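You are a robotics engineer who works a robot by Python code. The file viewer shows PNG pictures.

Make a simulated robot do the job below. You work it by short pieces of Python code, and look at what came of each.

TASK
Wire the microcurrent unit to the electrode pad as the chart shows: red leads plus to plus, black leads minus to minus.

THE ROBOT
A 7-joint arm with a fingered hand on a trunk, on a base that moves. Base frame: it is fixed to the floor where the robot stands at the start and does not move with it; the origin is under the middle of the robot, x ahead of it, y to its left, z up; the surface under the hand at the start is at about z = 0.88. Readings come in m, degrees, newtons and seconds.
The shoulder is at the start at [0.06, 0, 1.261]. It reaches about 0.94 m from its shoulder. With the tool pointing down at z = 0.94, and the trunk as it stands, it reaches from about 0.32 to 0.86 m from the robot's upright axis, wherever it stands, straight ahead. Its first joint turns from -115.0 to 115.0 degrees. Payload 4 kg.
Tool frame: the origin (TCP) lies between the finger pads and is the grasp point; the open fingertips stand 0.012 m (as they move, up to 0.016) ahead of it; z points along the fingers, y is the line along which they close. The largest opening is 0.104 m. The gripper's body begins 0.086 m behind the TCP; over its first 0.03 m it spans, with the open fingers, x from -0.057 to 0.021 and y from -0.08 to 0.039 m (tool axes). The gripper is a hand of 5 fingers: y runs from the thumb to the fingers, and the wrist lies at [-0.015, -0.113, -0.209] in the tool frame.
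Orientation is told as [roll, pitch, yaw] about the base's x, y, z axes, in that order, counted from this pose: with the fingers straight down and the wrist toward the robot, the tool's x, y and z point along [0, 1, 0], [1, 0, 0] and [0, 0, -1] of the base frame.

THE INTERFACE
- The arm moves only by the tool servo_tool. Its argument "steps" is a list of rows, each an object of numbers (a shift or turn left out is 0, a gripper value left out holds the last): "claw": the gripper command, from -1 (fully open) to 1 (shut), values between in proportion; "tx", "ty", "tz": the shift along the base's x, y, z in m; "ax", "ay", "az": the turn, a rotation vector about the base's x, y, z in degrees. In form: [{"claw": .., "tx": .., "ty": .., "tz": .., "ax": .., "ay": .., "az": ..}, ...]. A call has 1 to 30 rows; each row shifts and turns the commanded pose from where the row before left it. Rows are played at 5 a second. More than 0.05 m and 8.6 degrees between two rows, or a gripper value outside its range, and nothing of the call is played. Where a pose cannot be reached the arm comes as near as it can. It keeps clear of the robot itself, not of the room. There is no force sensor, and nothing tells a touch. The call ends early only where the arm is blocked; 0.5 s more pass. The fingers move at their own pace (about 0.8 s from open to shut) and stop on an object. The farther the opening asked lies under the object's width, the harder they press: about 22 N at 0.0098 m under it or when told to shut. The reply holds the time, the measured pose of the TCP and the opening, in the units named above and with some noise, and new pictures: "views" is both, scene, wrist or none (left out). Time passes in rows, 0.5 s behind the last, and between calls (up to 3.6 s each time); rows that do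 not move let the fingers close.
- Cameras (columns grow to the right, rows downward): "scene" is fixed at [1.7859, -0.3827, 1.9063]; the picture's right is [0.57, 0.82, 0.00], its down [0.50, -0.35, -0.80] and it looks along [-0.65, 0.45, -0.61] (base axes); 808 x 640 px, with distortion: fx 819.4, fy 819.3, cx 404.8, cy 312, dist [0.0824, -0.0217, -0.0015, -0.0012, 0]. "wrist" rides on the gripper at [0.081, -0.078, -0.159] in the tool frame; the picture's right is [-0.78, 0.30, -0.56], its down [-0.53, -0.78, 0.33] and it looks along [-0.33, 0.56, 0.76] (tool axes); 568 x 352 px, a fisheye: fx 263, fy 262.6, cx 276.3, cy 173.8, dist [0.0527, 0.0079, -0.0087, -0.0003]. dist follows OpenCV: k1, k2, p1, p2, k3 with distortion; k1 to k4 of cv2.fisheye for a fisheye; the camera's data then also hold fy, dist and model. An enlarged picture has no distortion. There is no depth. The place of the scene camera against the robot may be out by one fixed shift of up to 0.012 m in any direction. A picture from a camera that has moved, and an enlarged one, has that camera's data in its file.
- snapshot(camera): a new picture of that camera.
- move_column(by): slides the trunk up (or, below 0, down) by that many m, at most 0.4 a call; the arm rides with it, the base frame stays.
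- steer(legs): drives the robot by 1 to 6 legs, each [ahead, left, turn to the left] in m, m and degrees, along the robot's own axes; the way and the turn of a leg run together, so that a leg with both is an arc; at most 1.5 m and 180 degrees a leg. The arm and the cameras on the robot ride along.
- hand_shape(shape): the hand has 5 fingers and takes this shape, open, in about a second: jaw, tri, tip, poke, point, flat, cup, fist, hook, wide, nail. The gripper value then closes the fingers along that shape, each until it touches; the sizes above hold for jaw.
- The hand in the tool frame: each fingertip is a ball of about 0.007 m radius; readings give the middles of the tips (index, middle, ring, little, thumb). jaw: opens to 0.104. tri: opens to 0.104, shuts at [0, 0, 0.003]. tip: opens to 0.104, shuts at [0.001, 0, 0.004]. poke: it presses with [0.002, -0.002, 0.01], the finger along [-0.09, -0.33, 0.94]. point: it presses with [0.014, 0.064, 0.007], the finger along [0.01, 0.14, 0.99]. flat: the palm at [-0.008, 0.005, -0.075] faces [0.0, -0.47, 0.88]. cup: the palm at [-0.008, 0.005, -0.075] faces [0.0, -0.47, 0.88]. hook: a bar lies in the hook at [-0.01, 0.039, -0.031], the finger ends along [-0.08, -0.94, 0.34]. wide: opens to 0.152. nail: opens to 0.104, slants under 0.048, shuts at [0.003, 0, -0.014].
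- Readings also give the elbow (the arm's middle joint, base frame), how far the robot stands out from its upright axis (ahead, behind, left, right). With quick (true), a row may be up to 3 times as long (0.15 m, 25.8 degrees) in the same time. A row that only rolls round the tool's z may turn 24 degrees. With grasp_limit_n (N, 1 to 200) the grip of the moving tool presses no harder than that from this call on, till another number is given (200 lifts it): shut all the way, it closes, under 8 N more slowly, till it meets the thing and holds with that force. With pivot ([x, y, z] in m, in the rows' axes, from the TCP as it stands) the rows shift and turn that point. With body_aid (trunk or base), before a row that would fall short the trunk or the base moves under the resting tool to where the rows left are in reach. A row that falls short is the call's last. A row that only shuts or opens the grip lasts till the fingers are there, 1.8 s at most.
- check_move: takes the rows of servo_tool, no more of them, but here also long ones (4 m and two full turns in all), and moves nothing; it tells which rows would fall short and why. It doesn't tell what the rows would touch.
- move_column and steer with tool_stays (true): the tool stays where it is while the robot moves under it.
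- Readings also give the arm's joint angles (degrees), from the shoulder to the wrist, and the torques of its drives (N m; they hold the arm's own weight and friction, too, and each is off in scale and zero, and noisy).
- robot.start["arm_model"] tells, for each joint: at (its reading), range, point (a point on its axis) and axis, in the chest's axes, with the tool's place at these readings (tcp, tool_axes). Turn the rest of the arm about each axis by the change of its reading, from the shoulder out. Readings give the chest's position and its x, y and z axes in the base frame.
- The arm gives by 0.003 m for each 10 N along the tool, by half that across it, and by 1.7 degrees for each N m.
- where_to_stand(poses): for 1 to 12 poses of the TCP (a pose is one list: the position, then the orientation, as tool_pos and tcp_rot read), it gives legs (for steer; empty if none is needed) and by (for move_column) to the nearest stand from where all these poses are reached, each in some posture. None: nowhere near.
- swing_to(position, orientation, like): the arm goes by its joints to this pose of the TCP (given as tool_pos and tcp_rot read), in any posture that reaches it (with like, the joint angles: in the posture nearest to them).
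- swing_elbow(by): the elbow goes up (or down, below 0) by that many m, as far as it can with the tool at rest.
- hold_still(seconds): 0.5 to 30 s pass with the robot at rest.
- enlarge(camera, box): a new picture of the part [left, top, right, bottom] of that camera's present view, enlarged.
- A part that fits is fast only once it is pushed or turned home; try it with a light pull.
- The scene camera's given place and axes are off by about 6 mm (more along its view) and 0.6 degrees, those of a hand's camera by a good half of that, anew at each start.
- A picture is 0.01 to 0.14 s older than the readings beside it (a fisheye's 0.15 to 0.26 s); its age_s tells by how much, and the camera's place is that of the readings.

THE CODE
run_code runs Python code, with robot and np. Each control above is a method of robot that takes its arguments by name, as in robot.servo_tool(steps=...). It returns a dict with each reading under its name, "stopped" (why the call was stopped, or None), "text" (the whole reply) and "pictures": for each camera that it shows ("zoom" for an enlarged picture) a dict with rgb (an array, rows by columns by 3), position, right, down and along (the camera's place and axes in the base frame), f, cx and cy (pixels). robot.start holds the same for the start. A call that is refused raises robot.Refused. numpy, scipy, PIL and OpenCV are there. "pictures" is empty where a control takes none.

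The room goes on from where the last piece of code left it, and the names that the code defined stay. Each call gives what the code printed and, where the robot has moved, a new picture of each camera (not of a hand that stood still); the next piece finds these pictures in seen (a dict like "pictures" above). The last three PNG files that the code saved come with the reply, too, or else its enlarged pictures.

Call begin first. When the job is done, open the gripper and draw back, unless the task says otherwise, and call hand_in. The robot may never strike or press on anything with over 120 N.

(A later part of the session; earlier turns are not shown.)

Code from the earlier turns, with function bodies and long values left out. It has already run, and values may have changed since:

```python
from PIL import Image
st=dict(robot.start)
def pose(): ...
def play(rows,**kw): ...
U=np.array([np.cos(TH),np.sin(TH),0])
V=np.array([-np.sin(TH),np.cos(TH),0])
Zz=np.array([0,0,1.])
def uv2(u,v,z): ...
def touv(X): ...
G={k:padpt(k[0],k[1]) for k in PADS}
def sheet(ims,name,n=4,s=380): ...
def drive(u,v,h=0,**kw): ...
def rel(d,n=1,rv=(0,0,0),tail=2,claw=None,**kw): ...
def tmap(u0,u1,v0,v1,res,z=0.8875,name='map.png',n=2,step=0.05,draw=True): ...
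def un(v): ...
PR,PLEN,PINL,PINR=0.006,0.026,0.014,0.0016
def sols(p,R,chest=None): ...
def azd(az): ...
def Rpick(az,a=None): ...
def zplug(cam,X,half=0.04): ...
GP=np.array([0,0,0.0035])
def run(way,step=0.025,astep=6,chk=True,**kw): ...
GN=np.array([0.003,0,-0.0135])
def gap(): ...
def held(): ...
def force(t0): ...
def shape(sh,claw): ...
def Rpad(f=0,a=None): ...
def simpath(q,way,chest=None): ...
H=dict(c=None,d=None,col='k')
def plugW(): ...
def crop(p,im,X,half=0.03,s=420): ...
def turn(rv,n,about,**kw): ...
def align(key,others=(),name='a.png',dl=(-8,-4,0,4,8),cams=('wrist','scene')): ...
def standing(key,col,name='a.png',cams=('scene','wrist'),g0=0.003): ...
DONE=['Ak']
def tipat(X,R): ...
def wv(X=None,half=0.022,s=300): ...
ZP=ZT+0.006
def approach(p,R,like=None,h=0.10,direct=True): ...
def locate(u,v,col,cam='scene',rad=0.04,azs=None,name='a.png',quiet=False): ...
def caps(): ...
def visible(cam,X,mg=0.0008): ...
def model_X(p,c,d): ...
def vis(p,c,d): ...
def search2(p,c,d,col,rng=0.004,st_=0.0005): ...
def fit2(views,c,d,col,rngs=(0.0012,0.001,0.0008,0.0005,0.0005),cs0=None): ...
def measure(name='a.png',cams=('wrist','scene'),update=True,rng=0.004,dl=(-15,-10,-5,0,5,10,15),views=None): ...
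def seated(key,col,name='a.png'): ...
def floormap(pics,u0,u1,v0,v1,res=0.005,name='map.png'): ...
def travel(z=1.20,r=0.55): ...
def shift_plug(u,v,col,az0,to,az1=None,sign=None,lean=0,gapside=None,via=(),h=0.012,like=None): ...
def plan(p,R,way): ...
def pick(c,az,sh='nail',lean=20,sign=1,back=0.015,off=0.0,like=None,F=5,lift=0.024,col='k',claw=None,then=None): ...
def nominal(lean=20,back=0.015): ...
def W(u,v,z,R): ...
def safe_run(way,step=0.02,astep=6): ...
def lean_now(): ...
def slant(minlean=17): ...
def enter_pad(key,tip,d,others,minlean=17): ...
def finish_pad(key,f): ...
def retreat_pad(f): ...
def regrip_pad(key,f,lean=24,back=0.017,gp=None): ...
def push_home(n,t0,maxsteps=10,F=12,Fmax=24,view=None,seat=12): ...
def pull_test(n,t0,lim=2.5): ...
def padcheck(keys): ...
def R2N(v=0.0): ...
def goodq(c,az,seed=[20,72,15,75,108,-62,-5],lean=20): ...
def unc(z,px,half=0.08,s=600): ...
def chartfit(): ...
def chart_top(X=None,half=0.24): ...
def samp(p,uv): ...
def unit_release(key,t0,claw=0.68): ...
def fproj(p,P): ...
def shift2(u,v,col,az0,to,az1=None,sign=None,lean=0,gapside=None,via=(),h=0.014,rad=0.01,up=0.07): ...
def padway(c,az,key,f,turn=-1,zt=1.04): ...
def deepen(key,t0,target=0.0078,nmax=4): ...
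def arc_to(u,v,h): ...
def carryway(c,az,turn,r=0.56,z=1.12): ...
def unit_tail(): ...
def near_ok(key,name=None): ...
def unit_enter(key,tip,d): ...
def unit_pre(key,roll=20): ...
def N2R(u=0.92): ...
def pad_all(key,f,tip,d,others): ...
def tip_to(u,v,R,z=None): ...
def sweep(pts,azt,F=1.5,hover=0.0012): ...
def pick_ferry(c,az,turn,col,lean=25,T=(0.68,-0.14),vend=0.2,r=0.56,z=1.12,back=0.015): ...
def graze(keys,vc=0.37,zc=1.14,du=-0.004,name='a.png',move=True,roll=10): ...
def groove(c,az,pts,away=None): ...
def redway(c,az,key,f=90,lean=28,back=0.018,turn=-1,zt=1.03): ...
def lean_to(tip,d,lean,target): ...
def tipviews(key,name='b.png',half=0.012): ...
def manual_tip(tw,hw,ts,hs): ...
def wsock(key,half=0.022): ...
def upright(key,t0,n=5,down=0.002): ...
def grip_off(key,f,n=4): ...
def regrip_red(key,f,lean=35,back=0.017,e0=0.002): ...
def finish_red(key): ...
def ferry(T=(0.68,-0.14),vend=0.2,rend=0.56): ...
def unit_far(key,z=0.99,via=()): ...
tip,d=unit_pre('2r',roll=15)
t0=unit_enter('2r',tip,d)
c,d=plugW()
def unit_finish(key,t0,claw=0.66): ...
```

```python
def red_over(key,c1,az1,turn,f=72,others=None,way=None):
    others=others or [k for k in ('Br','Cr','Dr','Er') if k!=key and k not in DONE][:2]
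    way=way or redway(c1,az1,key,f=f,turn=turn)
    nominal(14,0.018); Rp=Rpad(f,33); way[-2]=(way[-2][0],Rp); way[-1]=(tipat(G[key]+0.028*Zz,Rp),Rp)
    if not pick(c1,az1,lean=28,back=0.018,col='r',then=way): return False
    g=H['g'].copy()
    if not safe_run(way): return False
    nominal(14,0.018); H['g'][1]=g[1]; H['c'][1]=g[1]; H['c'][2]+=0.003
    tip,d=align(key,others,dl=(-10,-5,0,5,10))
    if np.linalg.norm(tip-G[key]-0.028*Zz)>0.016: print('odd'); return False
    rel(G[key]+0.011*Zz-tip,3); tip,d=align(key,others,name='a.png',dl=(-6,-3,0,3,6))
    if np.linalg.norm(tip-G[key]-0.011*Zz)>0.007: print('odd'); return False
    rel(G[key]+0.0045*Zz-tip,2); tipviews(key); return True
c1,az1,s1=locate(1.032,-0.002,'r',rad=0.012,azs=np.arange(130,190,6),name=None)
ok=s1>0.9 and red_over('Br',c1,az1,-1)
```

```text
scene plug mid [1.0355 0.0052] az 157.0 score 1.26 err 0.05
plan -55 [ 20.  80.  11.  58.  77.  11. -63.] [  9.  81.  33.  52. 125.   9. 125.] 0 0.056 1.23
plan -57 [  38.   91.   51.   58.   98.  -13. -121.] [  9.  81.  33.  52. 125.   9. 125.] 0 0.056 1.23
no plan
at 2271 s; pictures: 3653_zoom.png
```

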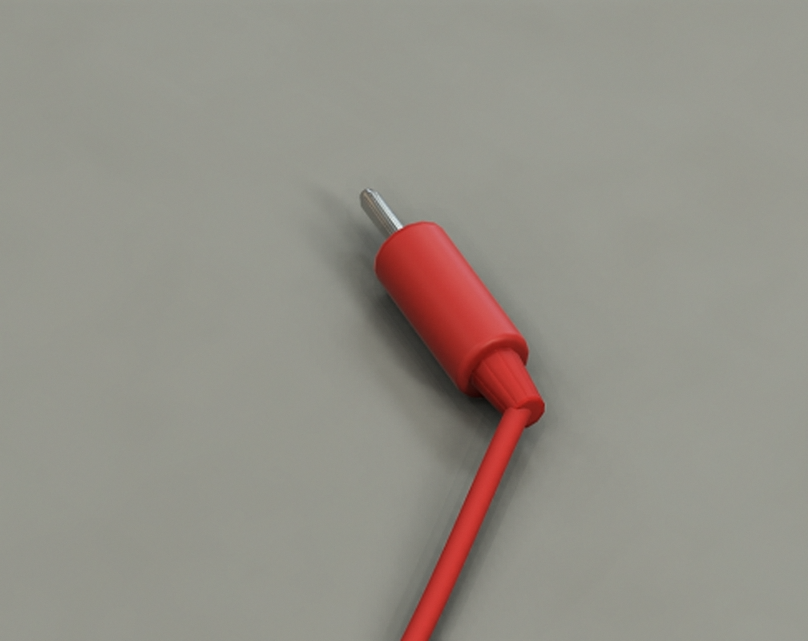

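```python
def quiet_plan(p,R,way):
    out=[]
    for q,m,e in sols(p,R):
        qe,w,err,ez=simpath(q,way); out.append((min(m,w,25)-1000*max(0,err-0.002)-300*max(0,1.17-min(e,ez))-0.06*abs(q[2]),q,qe))
    return max(out,key=lambda o:o[0]) if out else (-999,None,None)
def redway2(c,az,key,turn,f=72,fm=110,lean=28,back=0.018,mid=None):
    nominal(14,back); Rp=Rpad(f,33); u0,v0=touv(c-back*azd(az))[:2]; ug,vg=touv(G[key])[:2]; um,vm=mid or (ug+0.10,min(vg-0.10,-0.08))
    da=(fm-az)%360 if turn>0 else -((az-fm)%360); n=max(1,int(np.ceil(abs(da)/55)))
    way=[W(u0,v0,0.96,Rpick(az,lean))]
    for i in range(1,n+1): way.append(W(u0+(um-u0)*i/n,v0+(vm-v0)*i/n,1.02,Rpick(az+da*i/n,lean)))
    return way+[W(um-0.03,vm+0.03,1.03,Rpad(min(fm,105),40)),W(ug+0.01,vg-0.02,1.02,Rp),(tipat(G[key]+0.028*Zz,Rp),Rp)]
def best_red(c,az,key,turns=(-1,1)):
    R=Rpick(az,28); p=c-0.018*azd(az)-R@GN; res=[]
    for tn in turns:
        for fm in (130,100,70):
            da=(fm-az)%360 if tn>0 else (az-fm)%360
            if da>260: continue
            w=redway2(c,az,key,tn,fm=fm); s,q,qe=quiet_plan(p,R,w); print(tn,fm,round(s),None if q is None else np.round(q),qe); res.append((s-0.01*da,w))
    return max(res,key=lambda o:o[0])
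s,way=best_red(c1,az1,'Br')
```

```text
-1 130 25 [ 12.  79.  -4.  58. -87. -19. 115.] [ -8.  77.  -6.  52. -55. -23. -19.]
-1 100 25 [ 12.  79.  -4.  58. -87. -19. 115.] [ -9.  77. -10.  52. -53. -25. -16.]
-1 70 24 [ 20.  80.  11.  58.  77.  11. -63.] [ -5.  77.  -0.  52. -56. -21. -23.]
at 2271 s; pictures: none, as the robot has not moved
```

```python
ok=red_over('Br',c1,az1,-1,way=way)
```

```text
plan 25 [ 12.  79.  -4.  58. -87. -19. 115.] [ -8.  77.  -6.  52. -55. -23. -19.] 47 0.0 1.32
plan 24 [ 20.  80.  11.  58.  77.  11. -63.] [ -3.  77.   3.  52. -57. -20. -25.] 50 0.0 1.32
t 2280.8 uvz [1.038  0.0044 1.1803] rot [28.1, 0.0, 80.6] open 0.0 q [-8.7, 54.5, -46.6, 64.6, -100.5, -47.2, 156.7]
t 2282.6 uvz [1.0357 0.0058 0.9716] rot [28.1, 0.0, 80.6] open 0.0 q [-2.9, 71.4, -33.2, 65.4, -78.4, -34.4, 130.3]
t 2287.4 uvz [ 1.0609 -0.0043  0.9188] rot [27.6, 0.2, 80.1] open 0.0216 q [0.6, 76.8, -31.0, 63.5, -72.8, -33.9, 122.7]
nothing of that colour
wrist plug mid [1.037  0.0065] az 157.3 score 1.30 err 0.08
t 2288.9 uvz [1.0366 0.0039 0.8906] rot [28.1, 0.0, 80.9] open 0.0216 q [-0.1, 80.6, -29.2, 60.0, -70.4, -31.8, 121.3]
touch [(0.876, np.float64(-0.2)), (0.875, np.float64(2.6)), (0.8745, np.float64(4.8))]
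gap 0.0216 0.023 open 0.0072
t 2308.2 uvz [0.8436 0.0975 0.9754] rot [-56.7, 0.2, 175.8] open 0.0048 q [-31.3, 109.3, -100.0, 53.2, -10.3, -48.7, 40.6]
front [16.6 -4.6 -0.5] lean 24.7 side -7.3 back 18.1 off [-2.7 -0.9  5.5] skew 3.6 ['13/26+0', '7/13+2'] gap 0.0209
   tip-socket uvz mm [ 9.4  8.2 26.9] axis [ 0.079 -0.181 -0.98 ] skew 2.2 [('Br', array([-1.2, -0.1,  1. ])), ('Br', array([-0., -0.,  0.]))]
front [16.5 -4.9 -1.3] lean 25.0 side -7.5 back 17.7 off [-2.4 -1.1  4.8] skew 3.2 ['15/27+0', '8/16+2'] gap 0.0209
   tip-socket uvz mm [-0.5 -0.2 11.9] axis [ 0.084 -0.177 -0.981] skew 1.5 [('Br', array([-1.6, -0.3,  0.9])), ('Br', array([-0., -0.,  0.]))]
at 2315 s; pictures: scene, wrist, w.png, a.png, b.png
```

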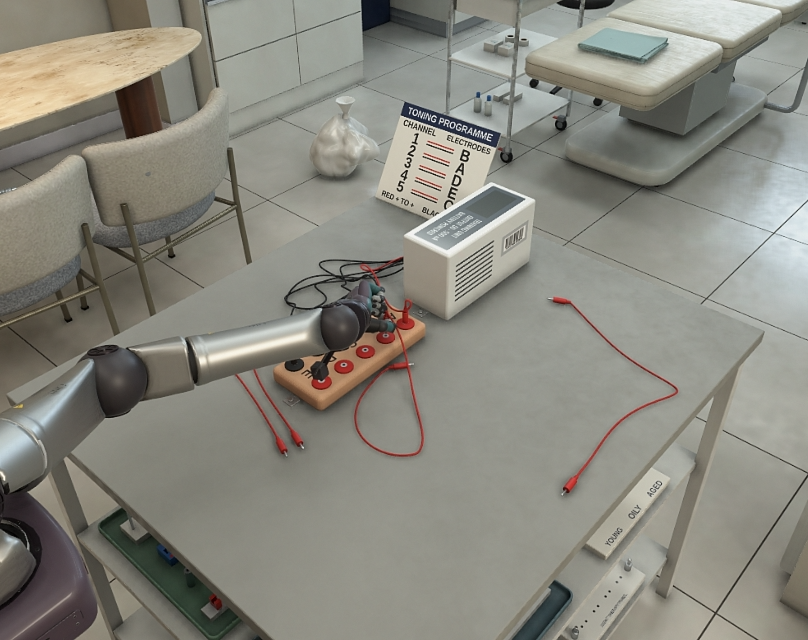

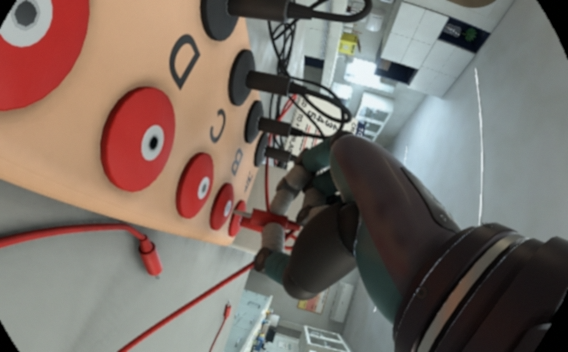

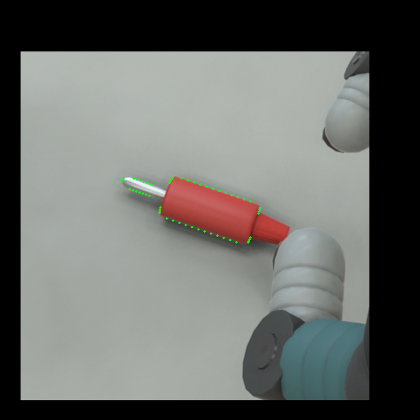

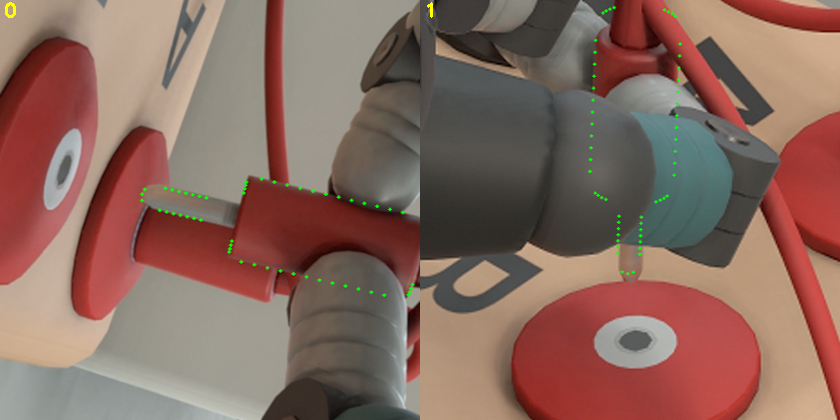

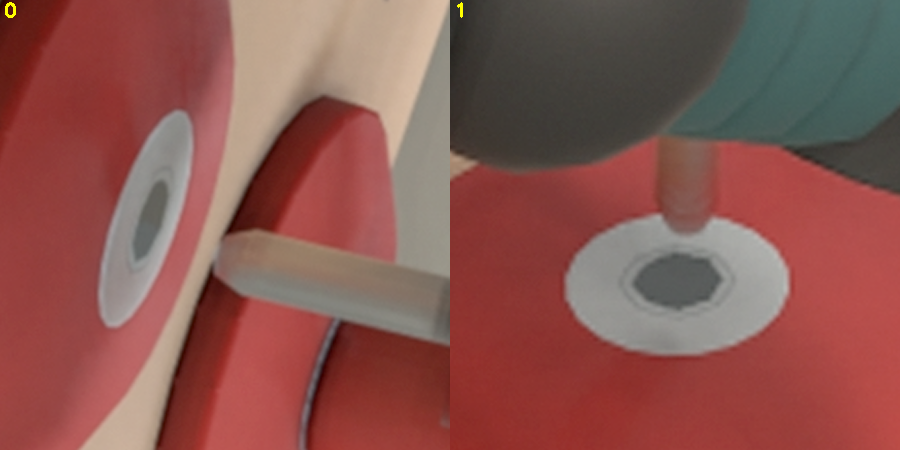

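```python
print(touv(np.array(st['elbow'])))
dl_=manual_tip((217,258),(150,220),(688,228),(678,281))
t0=np.array(st['joint torques'])
rel(-0.8*(dl_-dl_[2]*Zz)-(dl_[2]-0.0012)*Zz,2,tail=3); tipviews('Br'); print(touv(force(t0)).round(1))
```

```text
[ 0.7718 -0.4328  1.1182]
tip-hole uvz mm [ 0.89 -0.08  4.18] res px [-0.1  0.  -0.  -0.1] sv [26.8 24.9  9.2]
[ 0.   0.9 -0.6]
at 2319 s; pictures: scene, wrist, b.png
```

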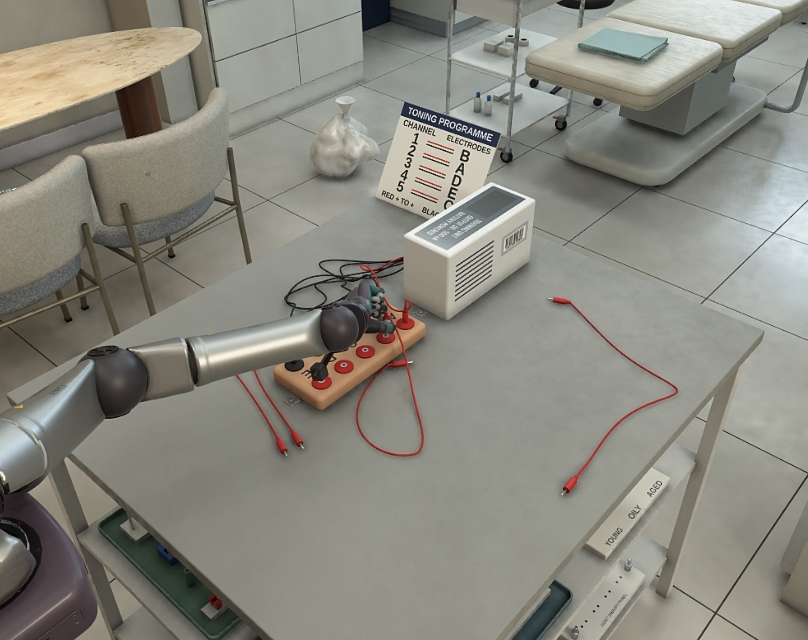

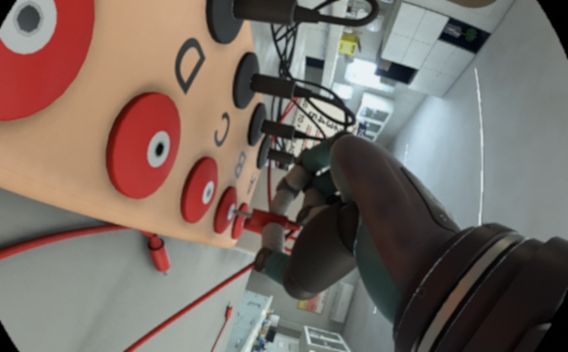

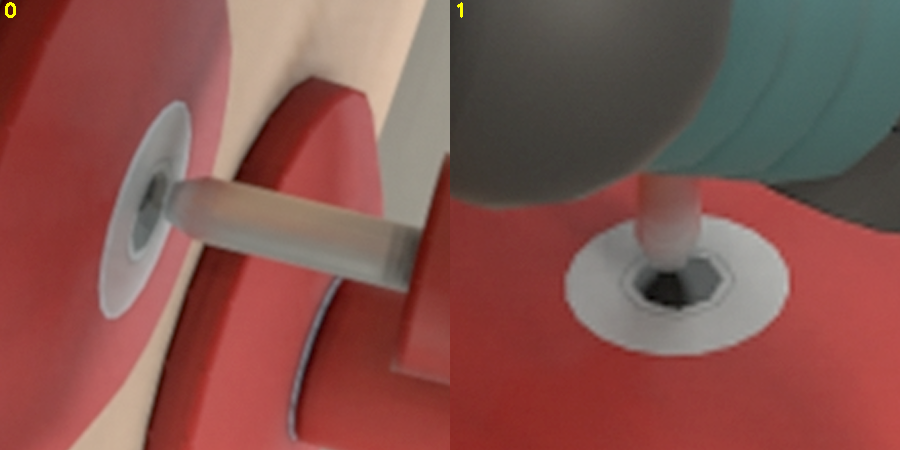

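```python
def red_in(key,dl_,t0,f=72):
    lat=dl_-dl_[2]*Zz; rel(-0.6*lat-max(0,dl_[2]-0.0003)*Zz,1,tail=0)
    upright(key,t0,n=4,down=0.003)
    for i in range(4):
        gp,d=standing(key,'r',name='b.png',cams=('wrist',))
        if gp<0.0075 or not held(): break
        rel(-0.0012*Zz,1,tail=1); print(touv(force(t0)).round(1),gap())
    grip_off(key,f,2); return gp
dl_=manual_tip((168,203),(148,213),(670,264),(678,282))
gp=red_in('Br',dl_,t0)
```

```text
tip-hole uvz mm [-0.79  0.21  0.75] res px [-1.   0.5 -0.5 -1. ] sv [26.8 24.8  9.4]
[ 0.2  0.4 -0.7] 0.0199 [ 2.7 -5.6  0. ]
[-0.   1.9 -0. ] 0.0199
[-0.5  2.4  0.8] 0.0199
[-0.5  2.5  1.4] 0.0213
[-0.7  0.7  2. ] 0.0213
Br shoulder gap mm [9.5] axis [-0.014 -0.006 -1.   ] ['9/26+2']
[-0.4 -0.6  3.1] 0.0214
Br shoulder gap mm [-0.5] axis [ 0.038 -0.143 -0.989] ['15/27+0']
grip centre: along f -5.8, left -1.4, up 25.3 mm
at 2324 s; pictures: scene, wrist, a.png, b.png
```

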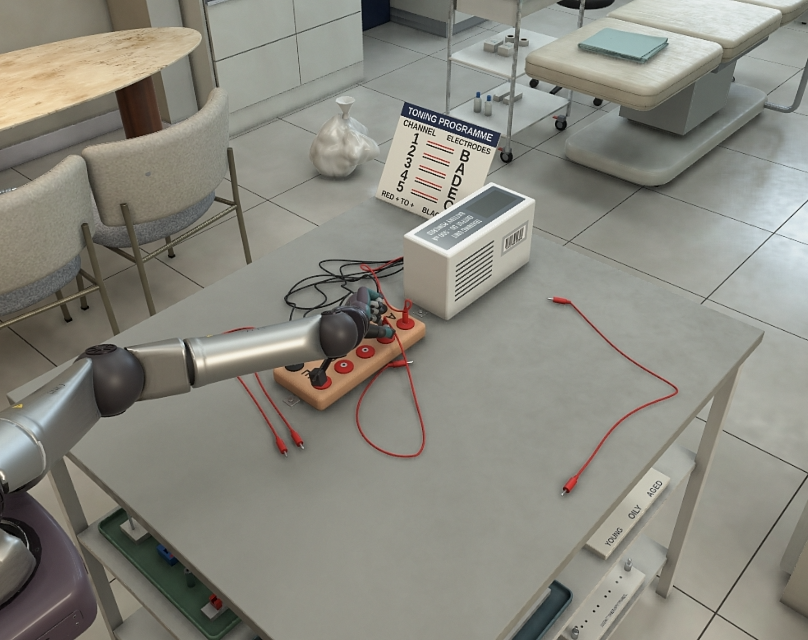

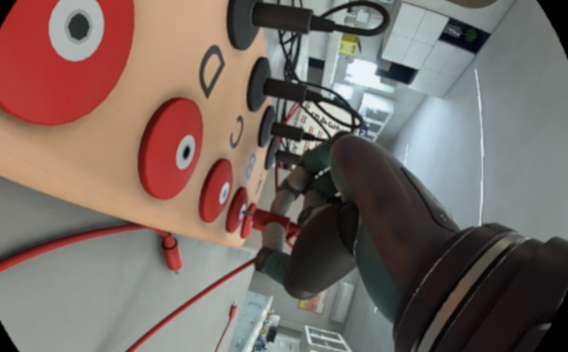

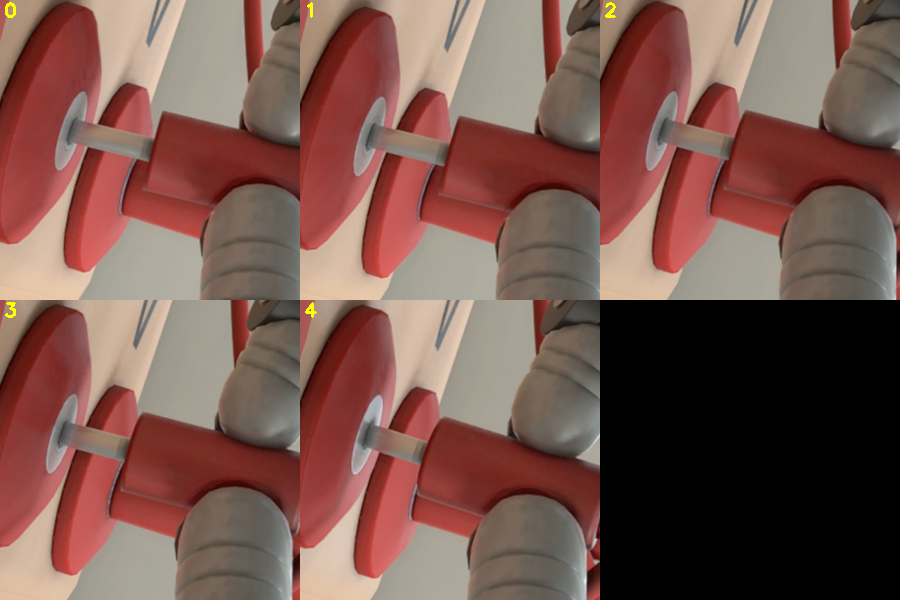

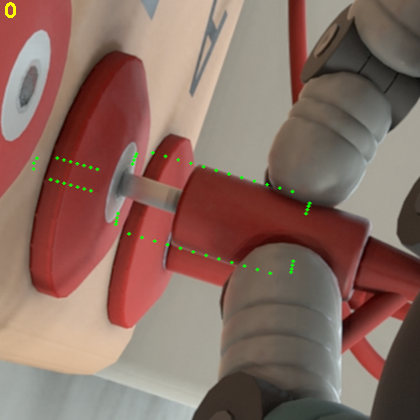

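```python
def regrip_kin(key,f=72,h=0.024,lean=35):
    o=grip_off(key,f,2); play([{'claw':0.65},{},{}])
    p,R=pose(); y=R[:,1].copy(); y[2]=0; cur=np.degrees(np.arcsin(-R[2,2]))
    if abs(lean-cur)>1: turn(un(y)*(lean-cur),2,p+R@np.array([0.003,-0.002,-0.0145]))
    for i in range(3):
        rel((-0.0004-o@azd(f))*azd(f)+(h-o[2])*Zz,2); play([{'claw':1.0},{},{}],grasp_limit_n=5); o=grip_off(key,f,3); print('gap',gap())
        if abs(o@azd(f)+0.0004)<0.0013 and held(): return True
        play([{'claw':0.66},{},{}])
    return False
def finish_red(key):
    t0=np.array(st['joint torques'])
    ok,ims=push_home(-Zz,t0,maxsteps=9,view=lambda:wsock(key),seat=15)
    if not held(): sheet(ims[-6:],'a.png',n=3,s=300); return False
    okp=pull_test(-Zz,t0)
    play([{'claw':0.64},{},{}]); ims.append(wsock(key)); sheet(ims[-6:],'a.png',n=3,s=300)
    return okp
for i in range(2):
    rel(-0.001*Zz,1,tail=1); print(touv(force(t0)).round(1),gap())
Image.fromarray(wsock('Br')).save('b.png')
if regrip_kin('Br'):
    Image.fromarray(wsock('Br')).save('c.png'); print(finish_red('Br'))
```

```text
[-0.5 -0.   4. ] 0.021699999999999997
[-0.8  1.5  2.1] 0.0219
grip centre: along f -7.0, left -1.7, up 23.5 mm
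grip centre: along f -1.0, left -1.0, up 23.4 mm
gap 0.0223
push [(-0.8, 3.6, 22.4), (0.2, 6.8, 21.3), (0.7, 8.8, 21.4), (2.2, 9.2, 21.4), (2.8, 12.0, 21.4), (3.4, 13.2, 21.4), (4.7, 15.2, 21.4), (9.1, 12.5, 21.4), 'snap', (9.4, 14.2, 21.4), (9.5, 15.4, 21.4)]
pull [(0.0, 11.7), (-0.3, 10.2), (-0.9, 7.3), (-1.1, 6.6), (-2.3, 3.9), (-2.7, 1.5), (-2.8, 2.5), (-2.0, 0.1), (-2.2, 0.0), (-2.4, -1.2), (-3.4, -1.9), (-3.7, -4.3)] gap 0.0215
True
at 2347 s; pictures: scene, wrist, b.png, c.png, a.png
```

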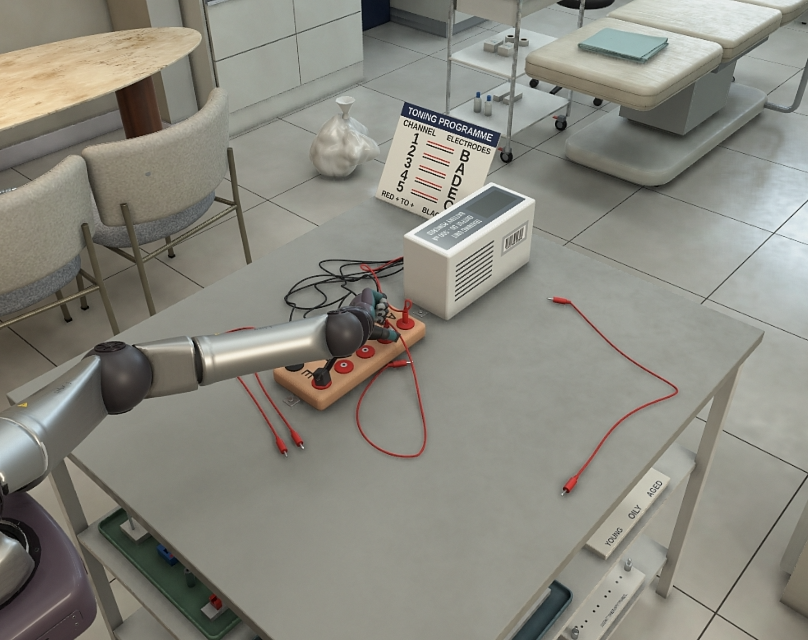

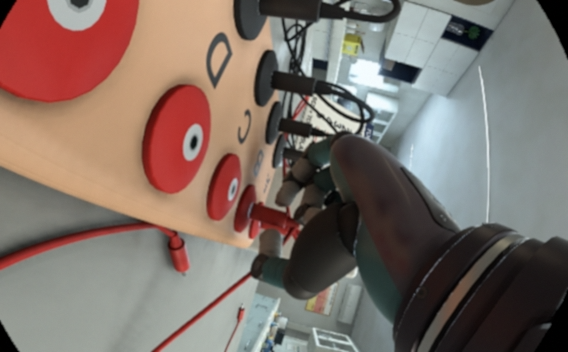

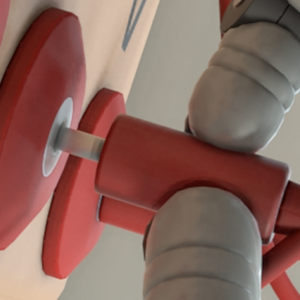

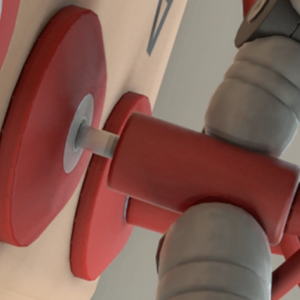

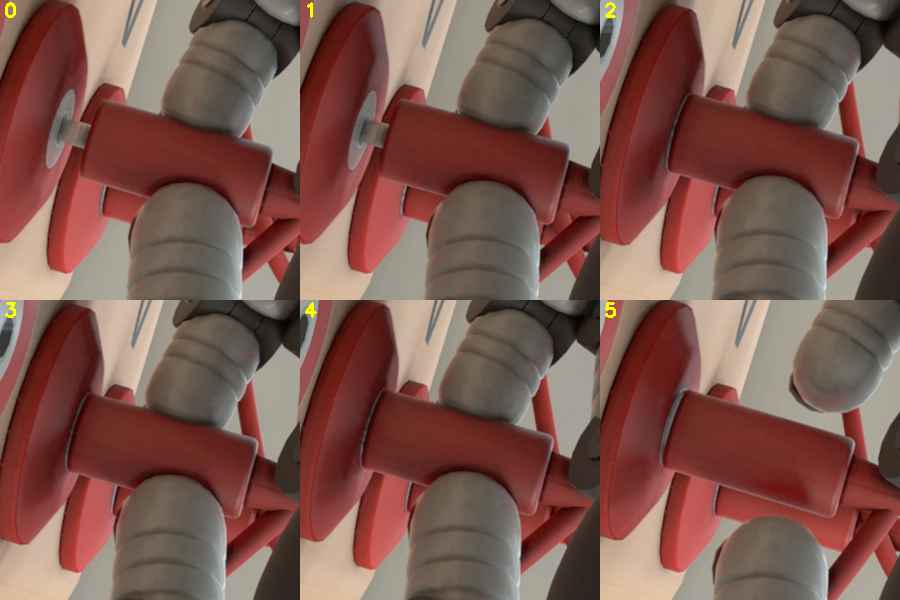

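```python
def reseat(n,F=15,claw=0.64,view=None,regrip=True):
    t0=np.array(st['joint torques']); log=[]; ims=[]
    if regrip: play([{'claw':1.0},{},{}],grasp_limit_n=5)
    play([{'claw':1.0},{}],grasp_limit_n=12)
    for i in range(10):
        rel(0.0016*n,1,tail=1); f=-force(t0)@n; log.append(round(float(f),1))
        if f>F or not held(): break
    if view: ims.append(view())
    for i in range(10):
        if f<4: break
        rel(-0.0014*n,1,tail=1); f=-force(t0)@n; log.append(round(float(f),1))
    play([{'claw':claw},{},{}]); print('reseat',log)
    if view: ims.append(view()); sheet(ims,'a.png',n=2,s=300)
reseat(-Zz,view=lambda:wsock('Br'))
retreat_pad(92); rel(0.08*Zz,3)
travel(r=0.42); padcheck(['Ar','Br'])
tmap(0.80,1.2,-0.32,0.16,0.0006,n=2,step=0.04)
```

```text
reseat [5.8, 7.5, 8.7, 10.3, 11.5, 13.3, 13.7, 14.9, 17.8, 15.2, 12.9, 10.1, 9.1, 6.8, 3.6]
t 2369.5 uvz [ 0.95   -0.3445  1.1994] rot [0.1, -0.1, 103.3] open 0.0186 q [0.3, -8.5, -3.3, 129.8, 5.3, 21.6, -8.1]
Ar shoulder gap mm [-0.5] axis [ 0.016 -0.015 -1.   ] ['18/40+0']
Br shoulder gap mm [-0.4] axis [-0.001 -0.007 -1.   ] ['22/40+0']
at 2370 s; pictures: scene, wrist, a.png, c.png, map.png
```

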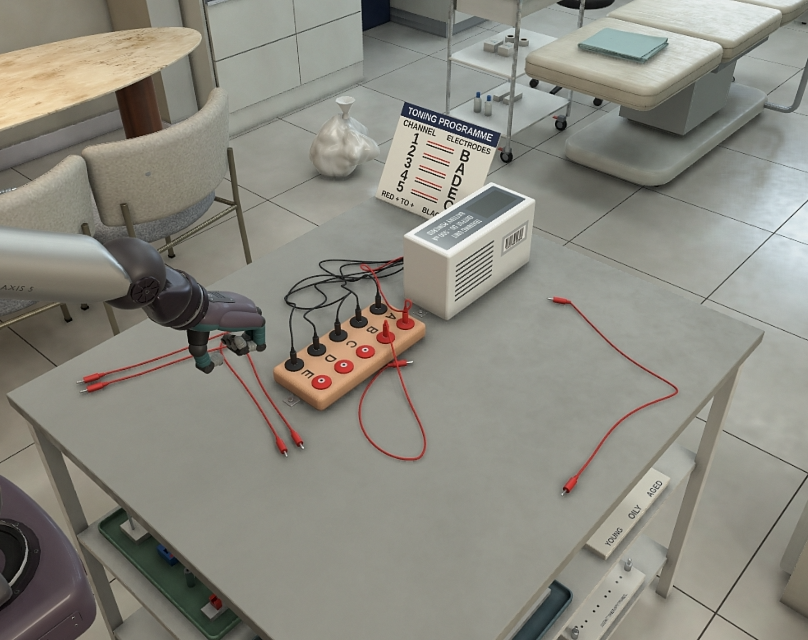

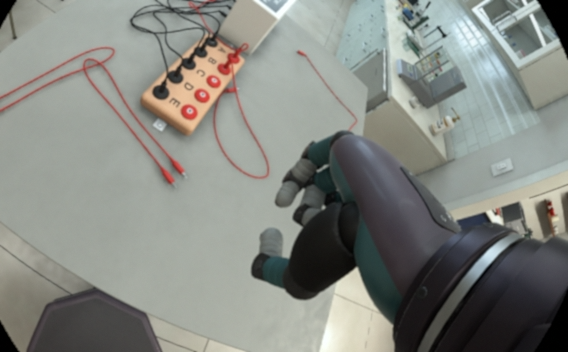

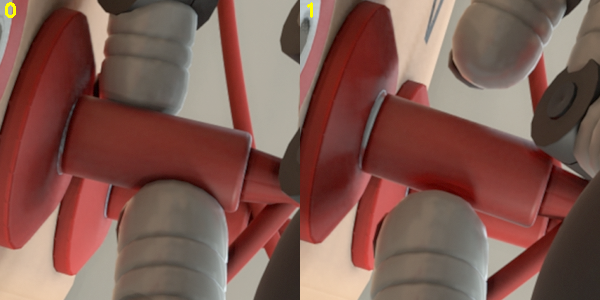

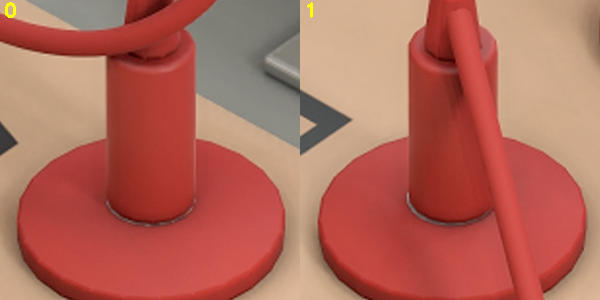

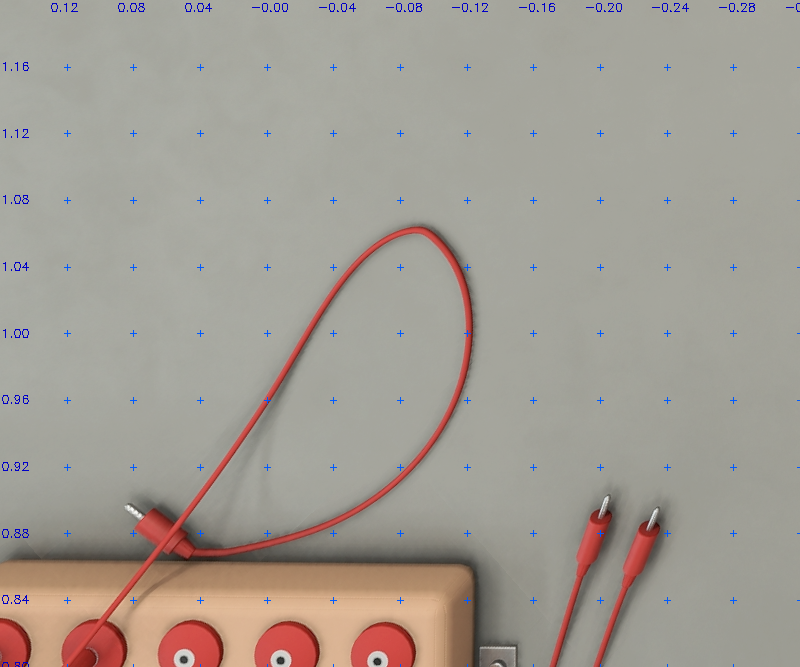

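```python
DONE.append('Br')
sweep([(0.94,-0.055),(0.945,-0.17),(0.98,-0.235),(1.08,-0.225),(1.17,-0.14)],180,hover=0.0003)
travel(r=0.42)
tmap(0.80,1.24,-0.32,0.16,0.0006,n=2,step=0.04)
```

```text
t 2373.2 uvz [ 0.94   -0.0564  0.9904] rot [-0.3, 0.1, 103.5] open 0.0186 q [0.5, 54.8, 0.1, 79.9, 0.6, 8.3, -1.3]
t 2380.6 uvz [ 0.9406 -0.0541  0.9136] rot [0.0, 0.0, 103.5] open 0.0 q [1.2, 64.5, 0.9, 76.6, 0.4, 1.8, -1.7]
touch [(0.8956, np.float64(0.6)), (0.8936, np.float64(-0.0)), (0.893, np.float64(-0.3)), (0.8911, np.float64(1.7))]
t 2397.7 uvz [ 1.1685 -0.1406  0.8939] rot [0.1, 0.1, 103.5] open 0.0 q [45.7, 68.6, 27.4, 82.3, -39.1, 2.5, -3.2]
t 2405.4 uvz [ 0.9495 -0.3453  1.1996] rot [0.0, 0.1, 103.3] open 0.0 q [3.5, -8.5, -0.2, 129.7, 6.0, 21.9, -8.6]
at 2406 s; pictures: scene, wrist, map.png
```

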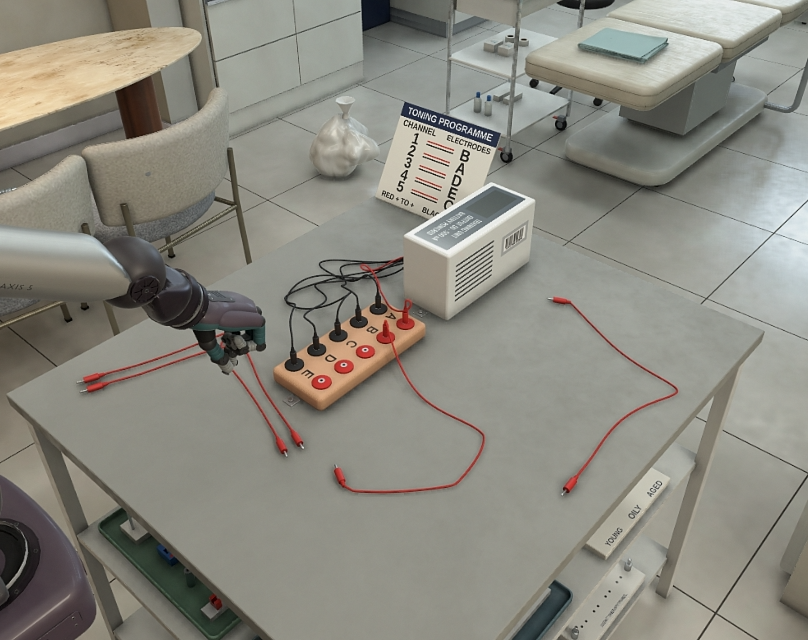

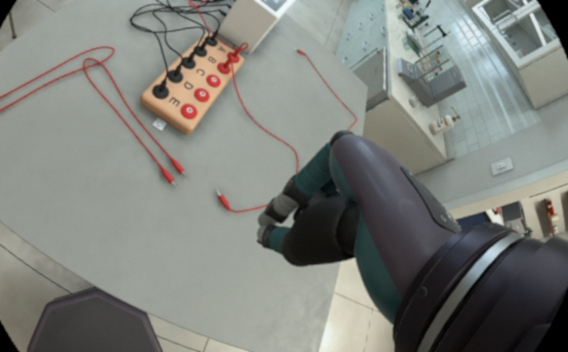

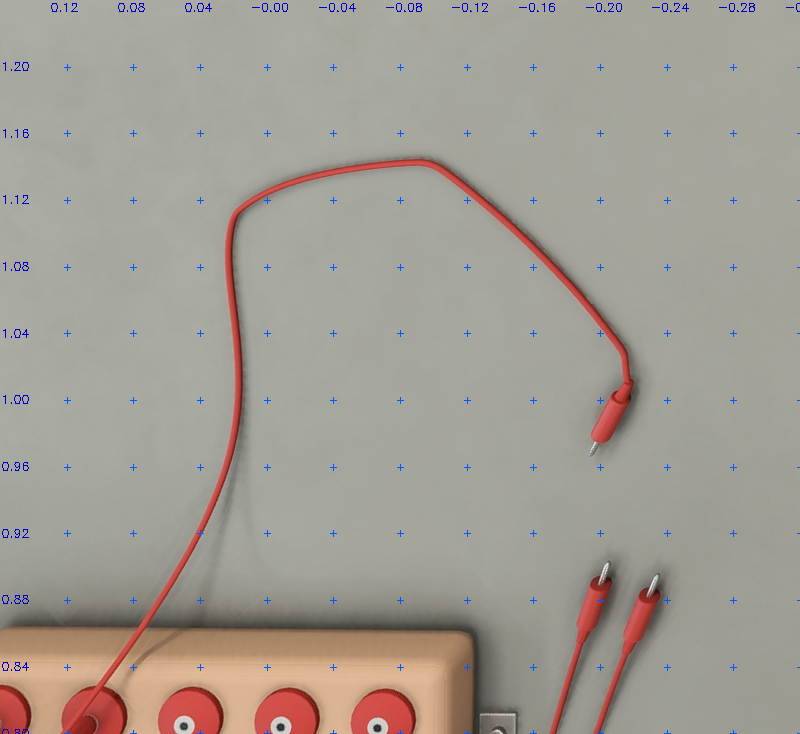

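```python
c1,az1,s1=locate(0.99,-0.207,'r',rad=0.012,azs=np.arange(125,185,6),name=None)
ok=s1>0.9 and pick_ferry(c1,az1,-1,'r',T=(0.74,-0.06),r=0.68,z=1.19,vend=0.26)
if ok:
    Rk=Rpick(10,20)
    ok=safe_run([W(0.66,0.27,1.28,Rk),W(0.65,0.41,1.24,Rk)],step=0.013)
```

```text
scene plug mid [ 0.9902 -0.2059] az 151.8 score 1.30 err 0.08
plan 24 [ 24.  64.  13. 109.  -8. -33.  22.] [-57.  82. -51.  70.  19.  47. 123.] 38 0.0 1.3
plan 24 [ -0.  65. -14. 109. -22. -39.  59.] [-56.  81. -50.  70.  17.  47. 124.] 38 0.0 1.3
t 2412.5 uvz [ 0.9912 -0.2051  1.1792] rot [25.1, 0.3, 75.3] open 0.0 q [45.3, 17.8, 37.9, 114.2, -6.3, 8.9, 29.4]
t 2414.4 uvz [ 0.9871 -0.2073  0.9739] rot [24.8, -0.1, 75.4] open 0.0 q [22.4, 46.1, 11.8, 116.5, -10.5, -24.3, 30.2]
t 2418.6 uvz [ 1.0114 -0.2176  0.9179] rot [24.8, -0.1, 75.4] open 0.0222 q [25.9, 56.0, 10.9, 113.8, -15.0, -30.8, 29.0]
nothing of that colour
wrist plug mid [ 0.9885 -0.206 ] az 152.1 score 1.25 err 0.09
t 2420.1 uvz [ 0.9902 -0.2048  0.8903] rot [25.3, -0.2, 75.4] open 0.0222 q [21.7, 61.0, 10.2, 110.5, -11.0, -33.2, 27.9]
touch [(0.8744, np.float64(-0.1)), (0.8749, np.float64(-0.2)), (0.8747, np.float64(3.3)), (0.8744, np.float64(7.4))]
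gap 0.0223 0.0232 open 0.0075
t 2433.6 uvz [ 0.9496 -0.0841  1.1771] rot [19.9, -0.1, 13.1] open 0.0052 q [-49.4, 69.1, -83.5, 73.3, 37.2, 61.2, 82.2]
(array([-57.,  82., -52.,  71.,  21.,  47., 122.]), 42, np.float64(0.0), np.float64(1.3))
[ 0.78 -0.8  93.3 ] [ 0.74 -0.12  1.18] 0.0228 None
[ 0.52 -0.8  73.1 ] [ 0.72 -0.15  1.18] 0.0228 None
[ 0.26 -0.8  56.8 ] [ 0.63 -0.23  1.18] 0.0228 None
[ 0.09 -0.65 42.3 ] [ 0.59 -0.19  1.18] 0.0228 None
[ 0.05 -0.42 27.8 ] [ 0.65 -0.1   1.18] 0.0228 None
[ 0.06 -0.12  5.5 ] [ 0.63 -0.07  1.18] 0.0101 None
at 2449 s; pictures: scene, wrist, w.png
```

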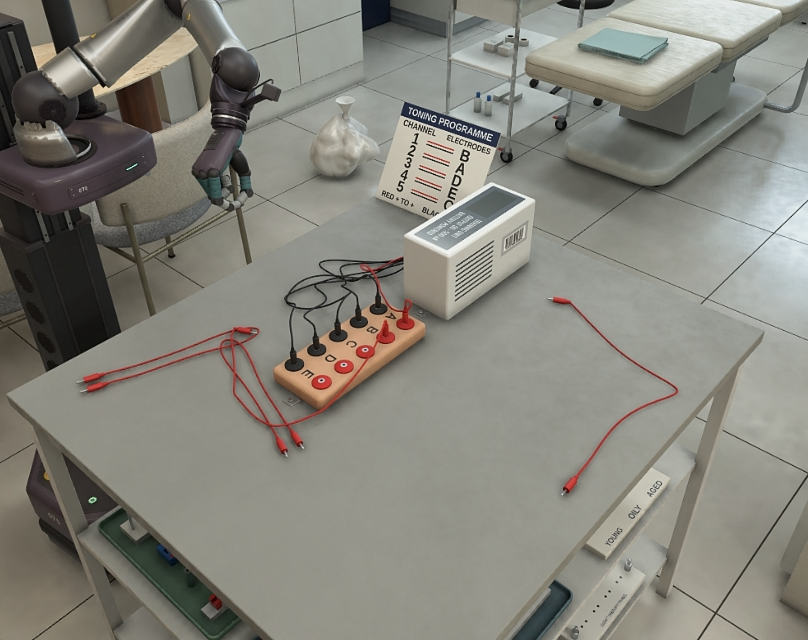

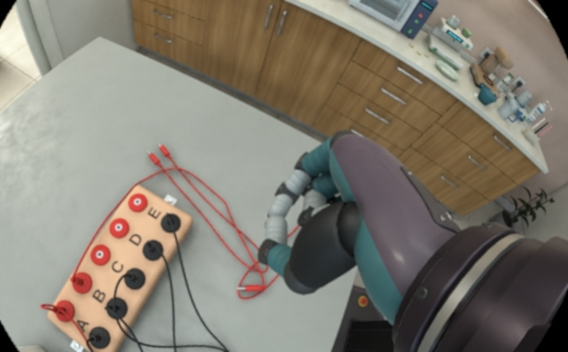

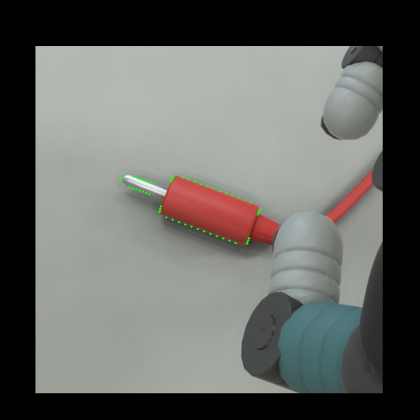

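```python
play([{'claw':0.6},{}],grasp_limit_n=200)
travel(r=0.40); padcheck(['Ar','Br','Ek'])
tmap(0.44,0.96,-0.40,0.16,0.0006,n=2,step=0.04)
```

```text
t 2455.3 uvz [ 0.4617 -0.0802  1.2011] rot [0.1, -0.2, 18.9] open 0.0216 q [2.2, -12.9, -1.3, 133.4, 5.2, 22.4, -7.8]
Ar shoulder gap mm [-0.5] axis [ 0.016 -0.015 -1.   ] ['18/40+0']
Br shoulder gap mm [0.0] axis [-0.014  0.01  -1.   ] ['16/40+0']
Ek shoulder gap mm [0.1] axis [-0.021  0.026 -0.999] ['37/40+0']
at 2455 s; pictures: scene, wrist, c.png, map.png
```

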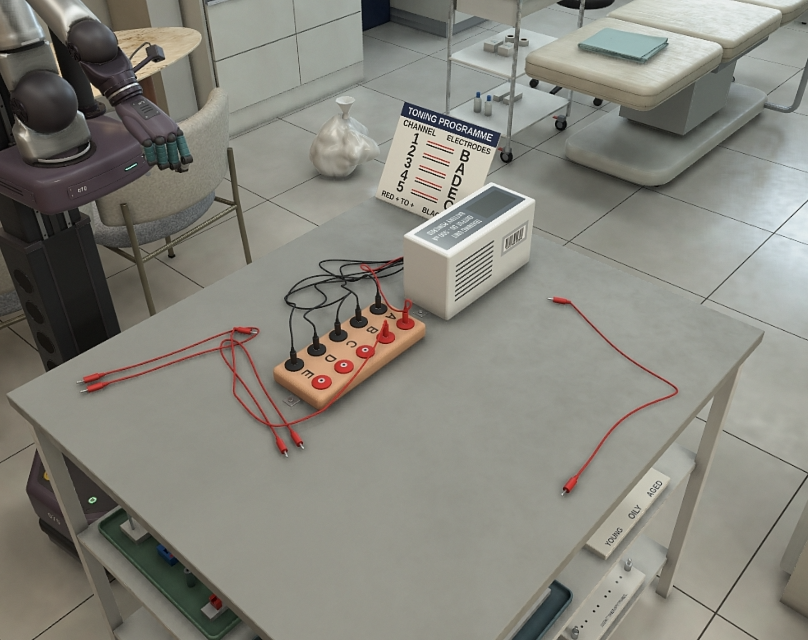

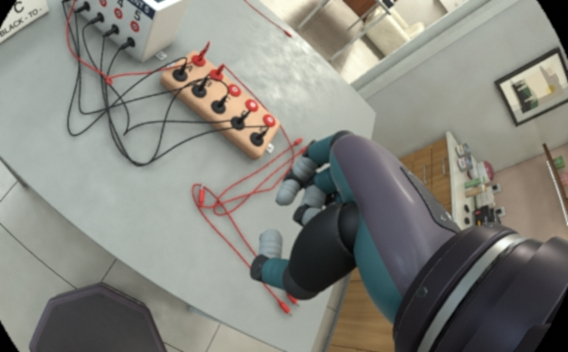

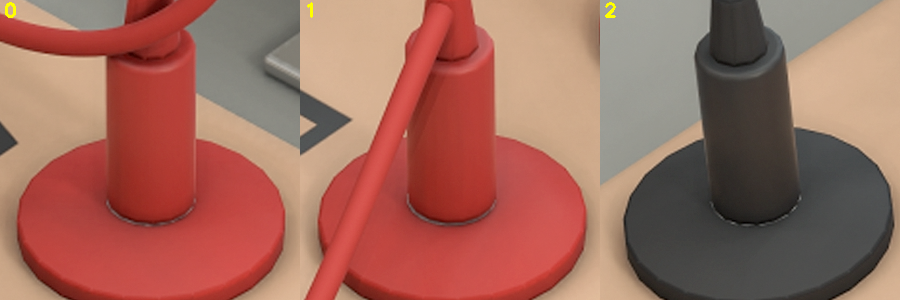

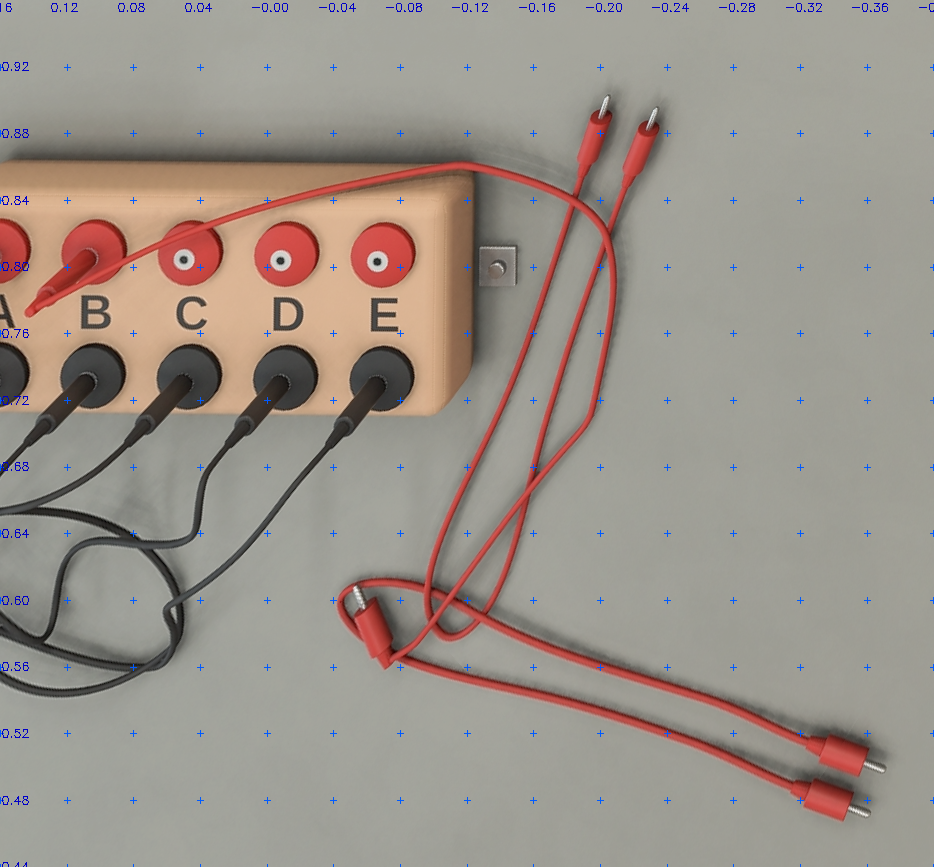

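```python
ims=[]
for X,h in ((uv2(0.865,-0.11,0.895),0.05),(uv2(0.59,-0.075,ZP),0.05)):
    z=zplug('scene',X,h+0.01); ims.append(crop(z,z['rgb'],X,h,500))
sheet(ims,'a.png',n=2,s=500)
```

```text
at 2455 s; pictures: a.png
```

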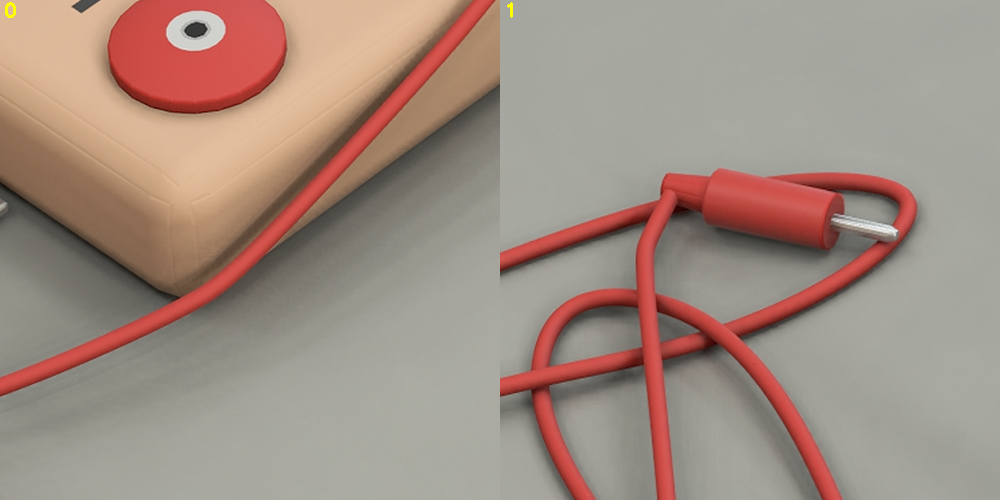

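```python
drive(0.12,-0.15,0)
c1,az1,s1=locate(0.585,-0.065,'r',rad=0.008,azs=np.arange(0,45,5),name='a.png')
R=Rpick(az1,0); X=c1-0.011*azd(az1)
ok=approach(X-R@GP,R,like=goodq(c1,az1,seed=[-10,55,10,115,80,-45,15],lean=0))
shape('tip',0.68)
run([(X-R@GP+0.04*Zz-0.025*azd(az1),R)],step=0.03)
cw,azw,sw=locate(*touv(c1-0.013*azd(az1))[:2],'r','wrist',0.006,azs=az1+np.arange(-12,13,4),name='w.png')
```

```text
base [ 0.121 -0.152  0.1  ] out [0.459, 0.276, 0.276, 0.276]
scene plug mid [ 0.5835 -0.0635] az 22.9 score 1.26 err 0.09
q [-17.  61.  13. 107. 102. -50. -17.] 0.0 1.42
t 2461.6 uvz [ 0.5841 -0.0622  1.1799] rot [-0.1, 0.0, -53.4] open 0.0216 q [4.5, 19.9, 39.1, 107.0, 128.9, -74.6, -56.9]
t 2463.2 uvz [ 0.5859 -0.0616  0.9913] rot [0.2, 0.1, -53.8] open 0.0216 q [-4.4, 44.9, 29.1, 111.4, 108.5, -62.1, -29.8]
t 2467.7 uvz [ 0.5625 -0.074   0.9289] rot [-0.3, -0.2, -53.5] open 0.0158 q [-7.1, 52.9, 24.7, 114.0, 100.2, -58.0, -19.0]
wrist plug mid [ 0.5839 -0.0635] az 28.6 score 1.30 err 0.08
at 2468 s; pictures: scene, wrist, a.png, w.png
```

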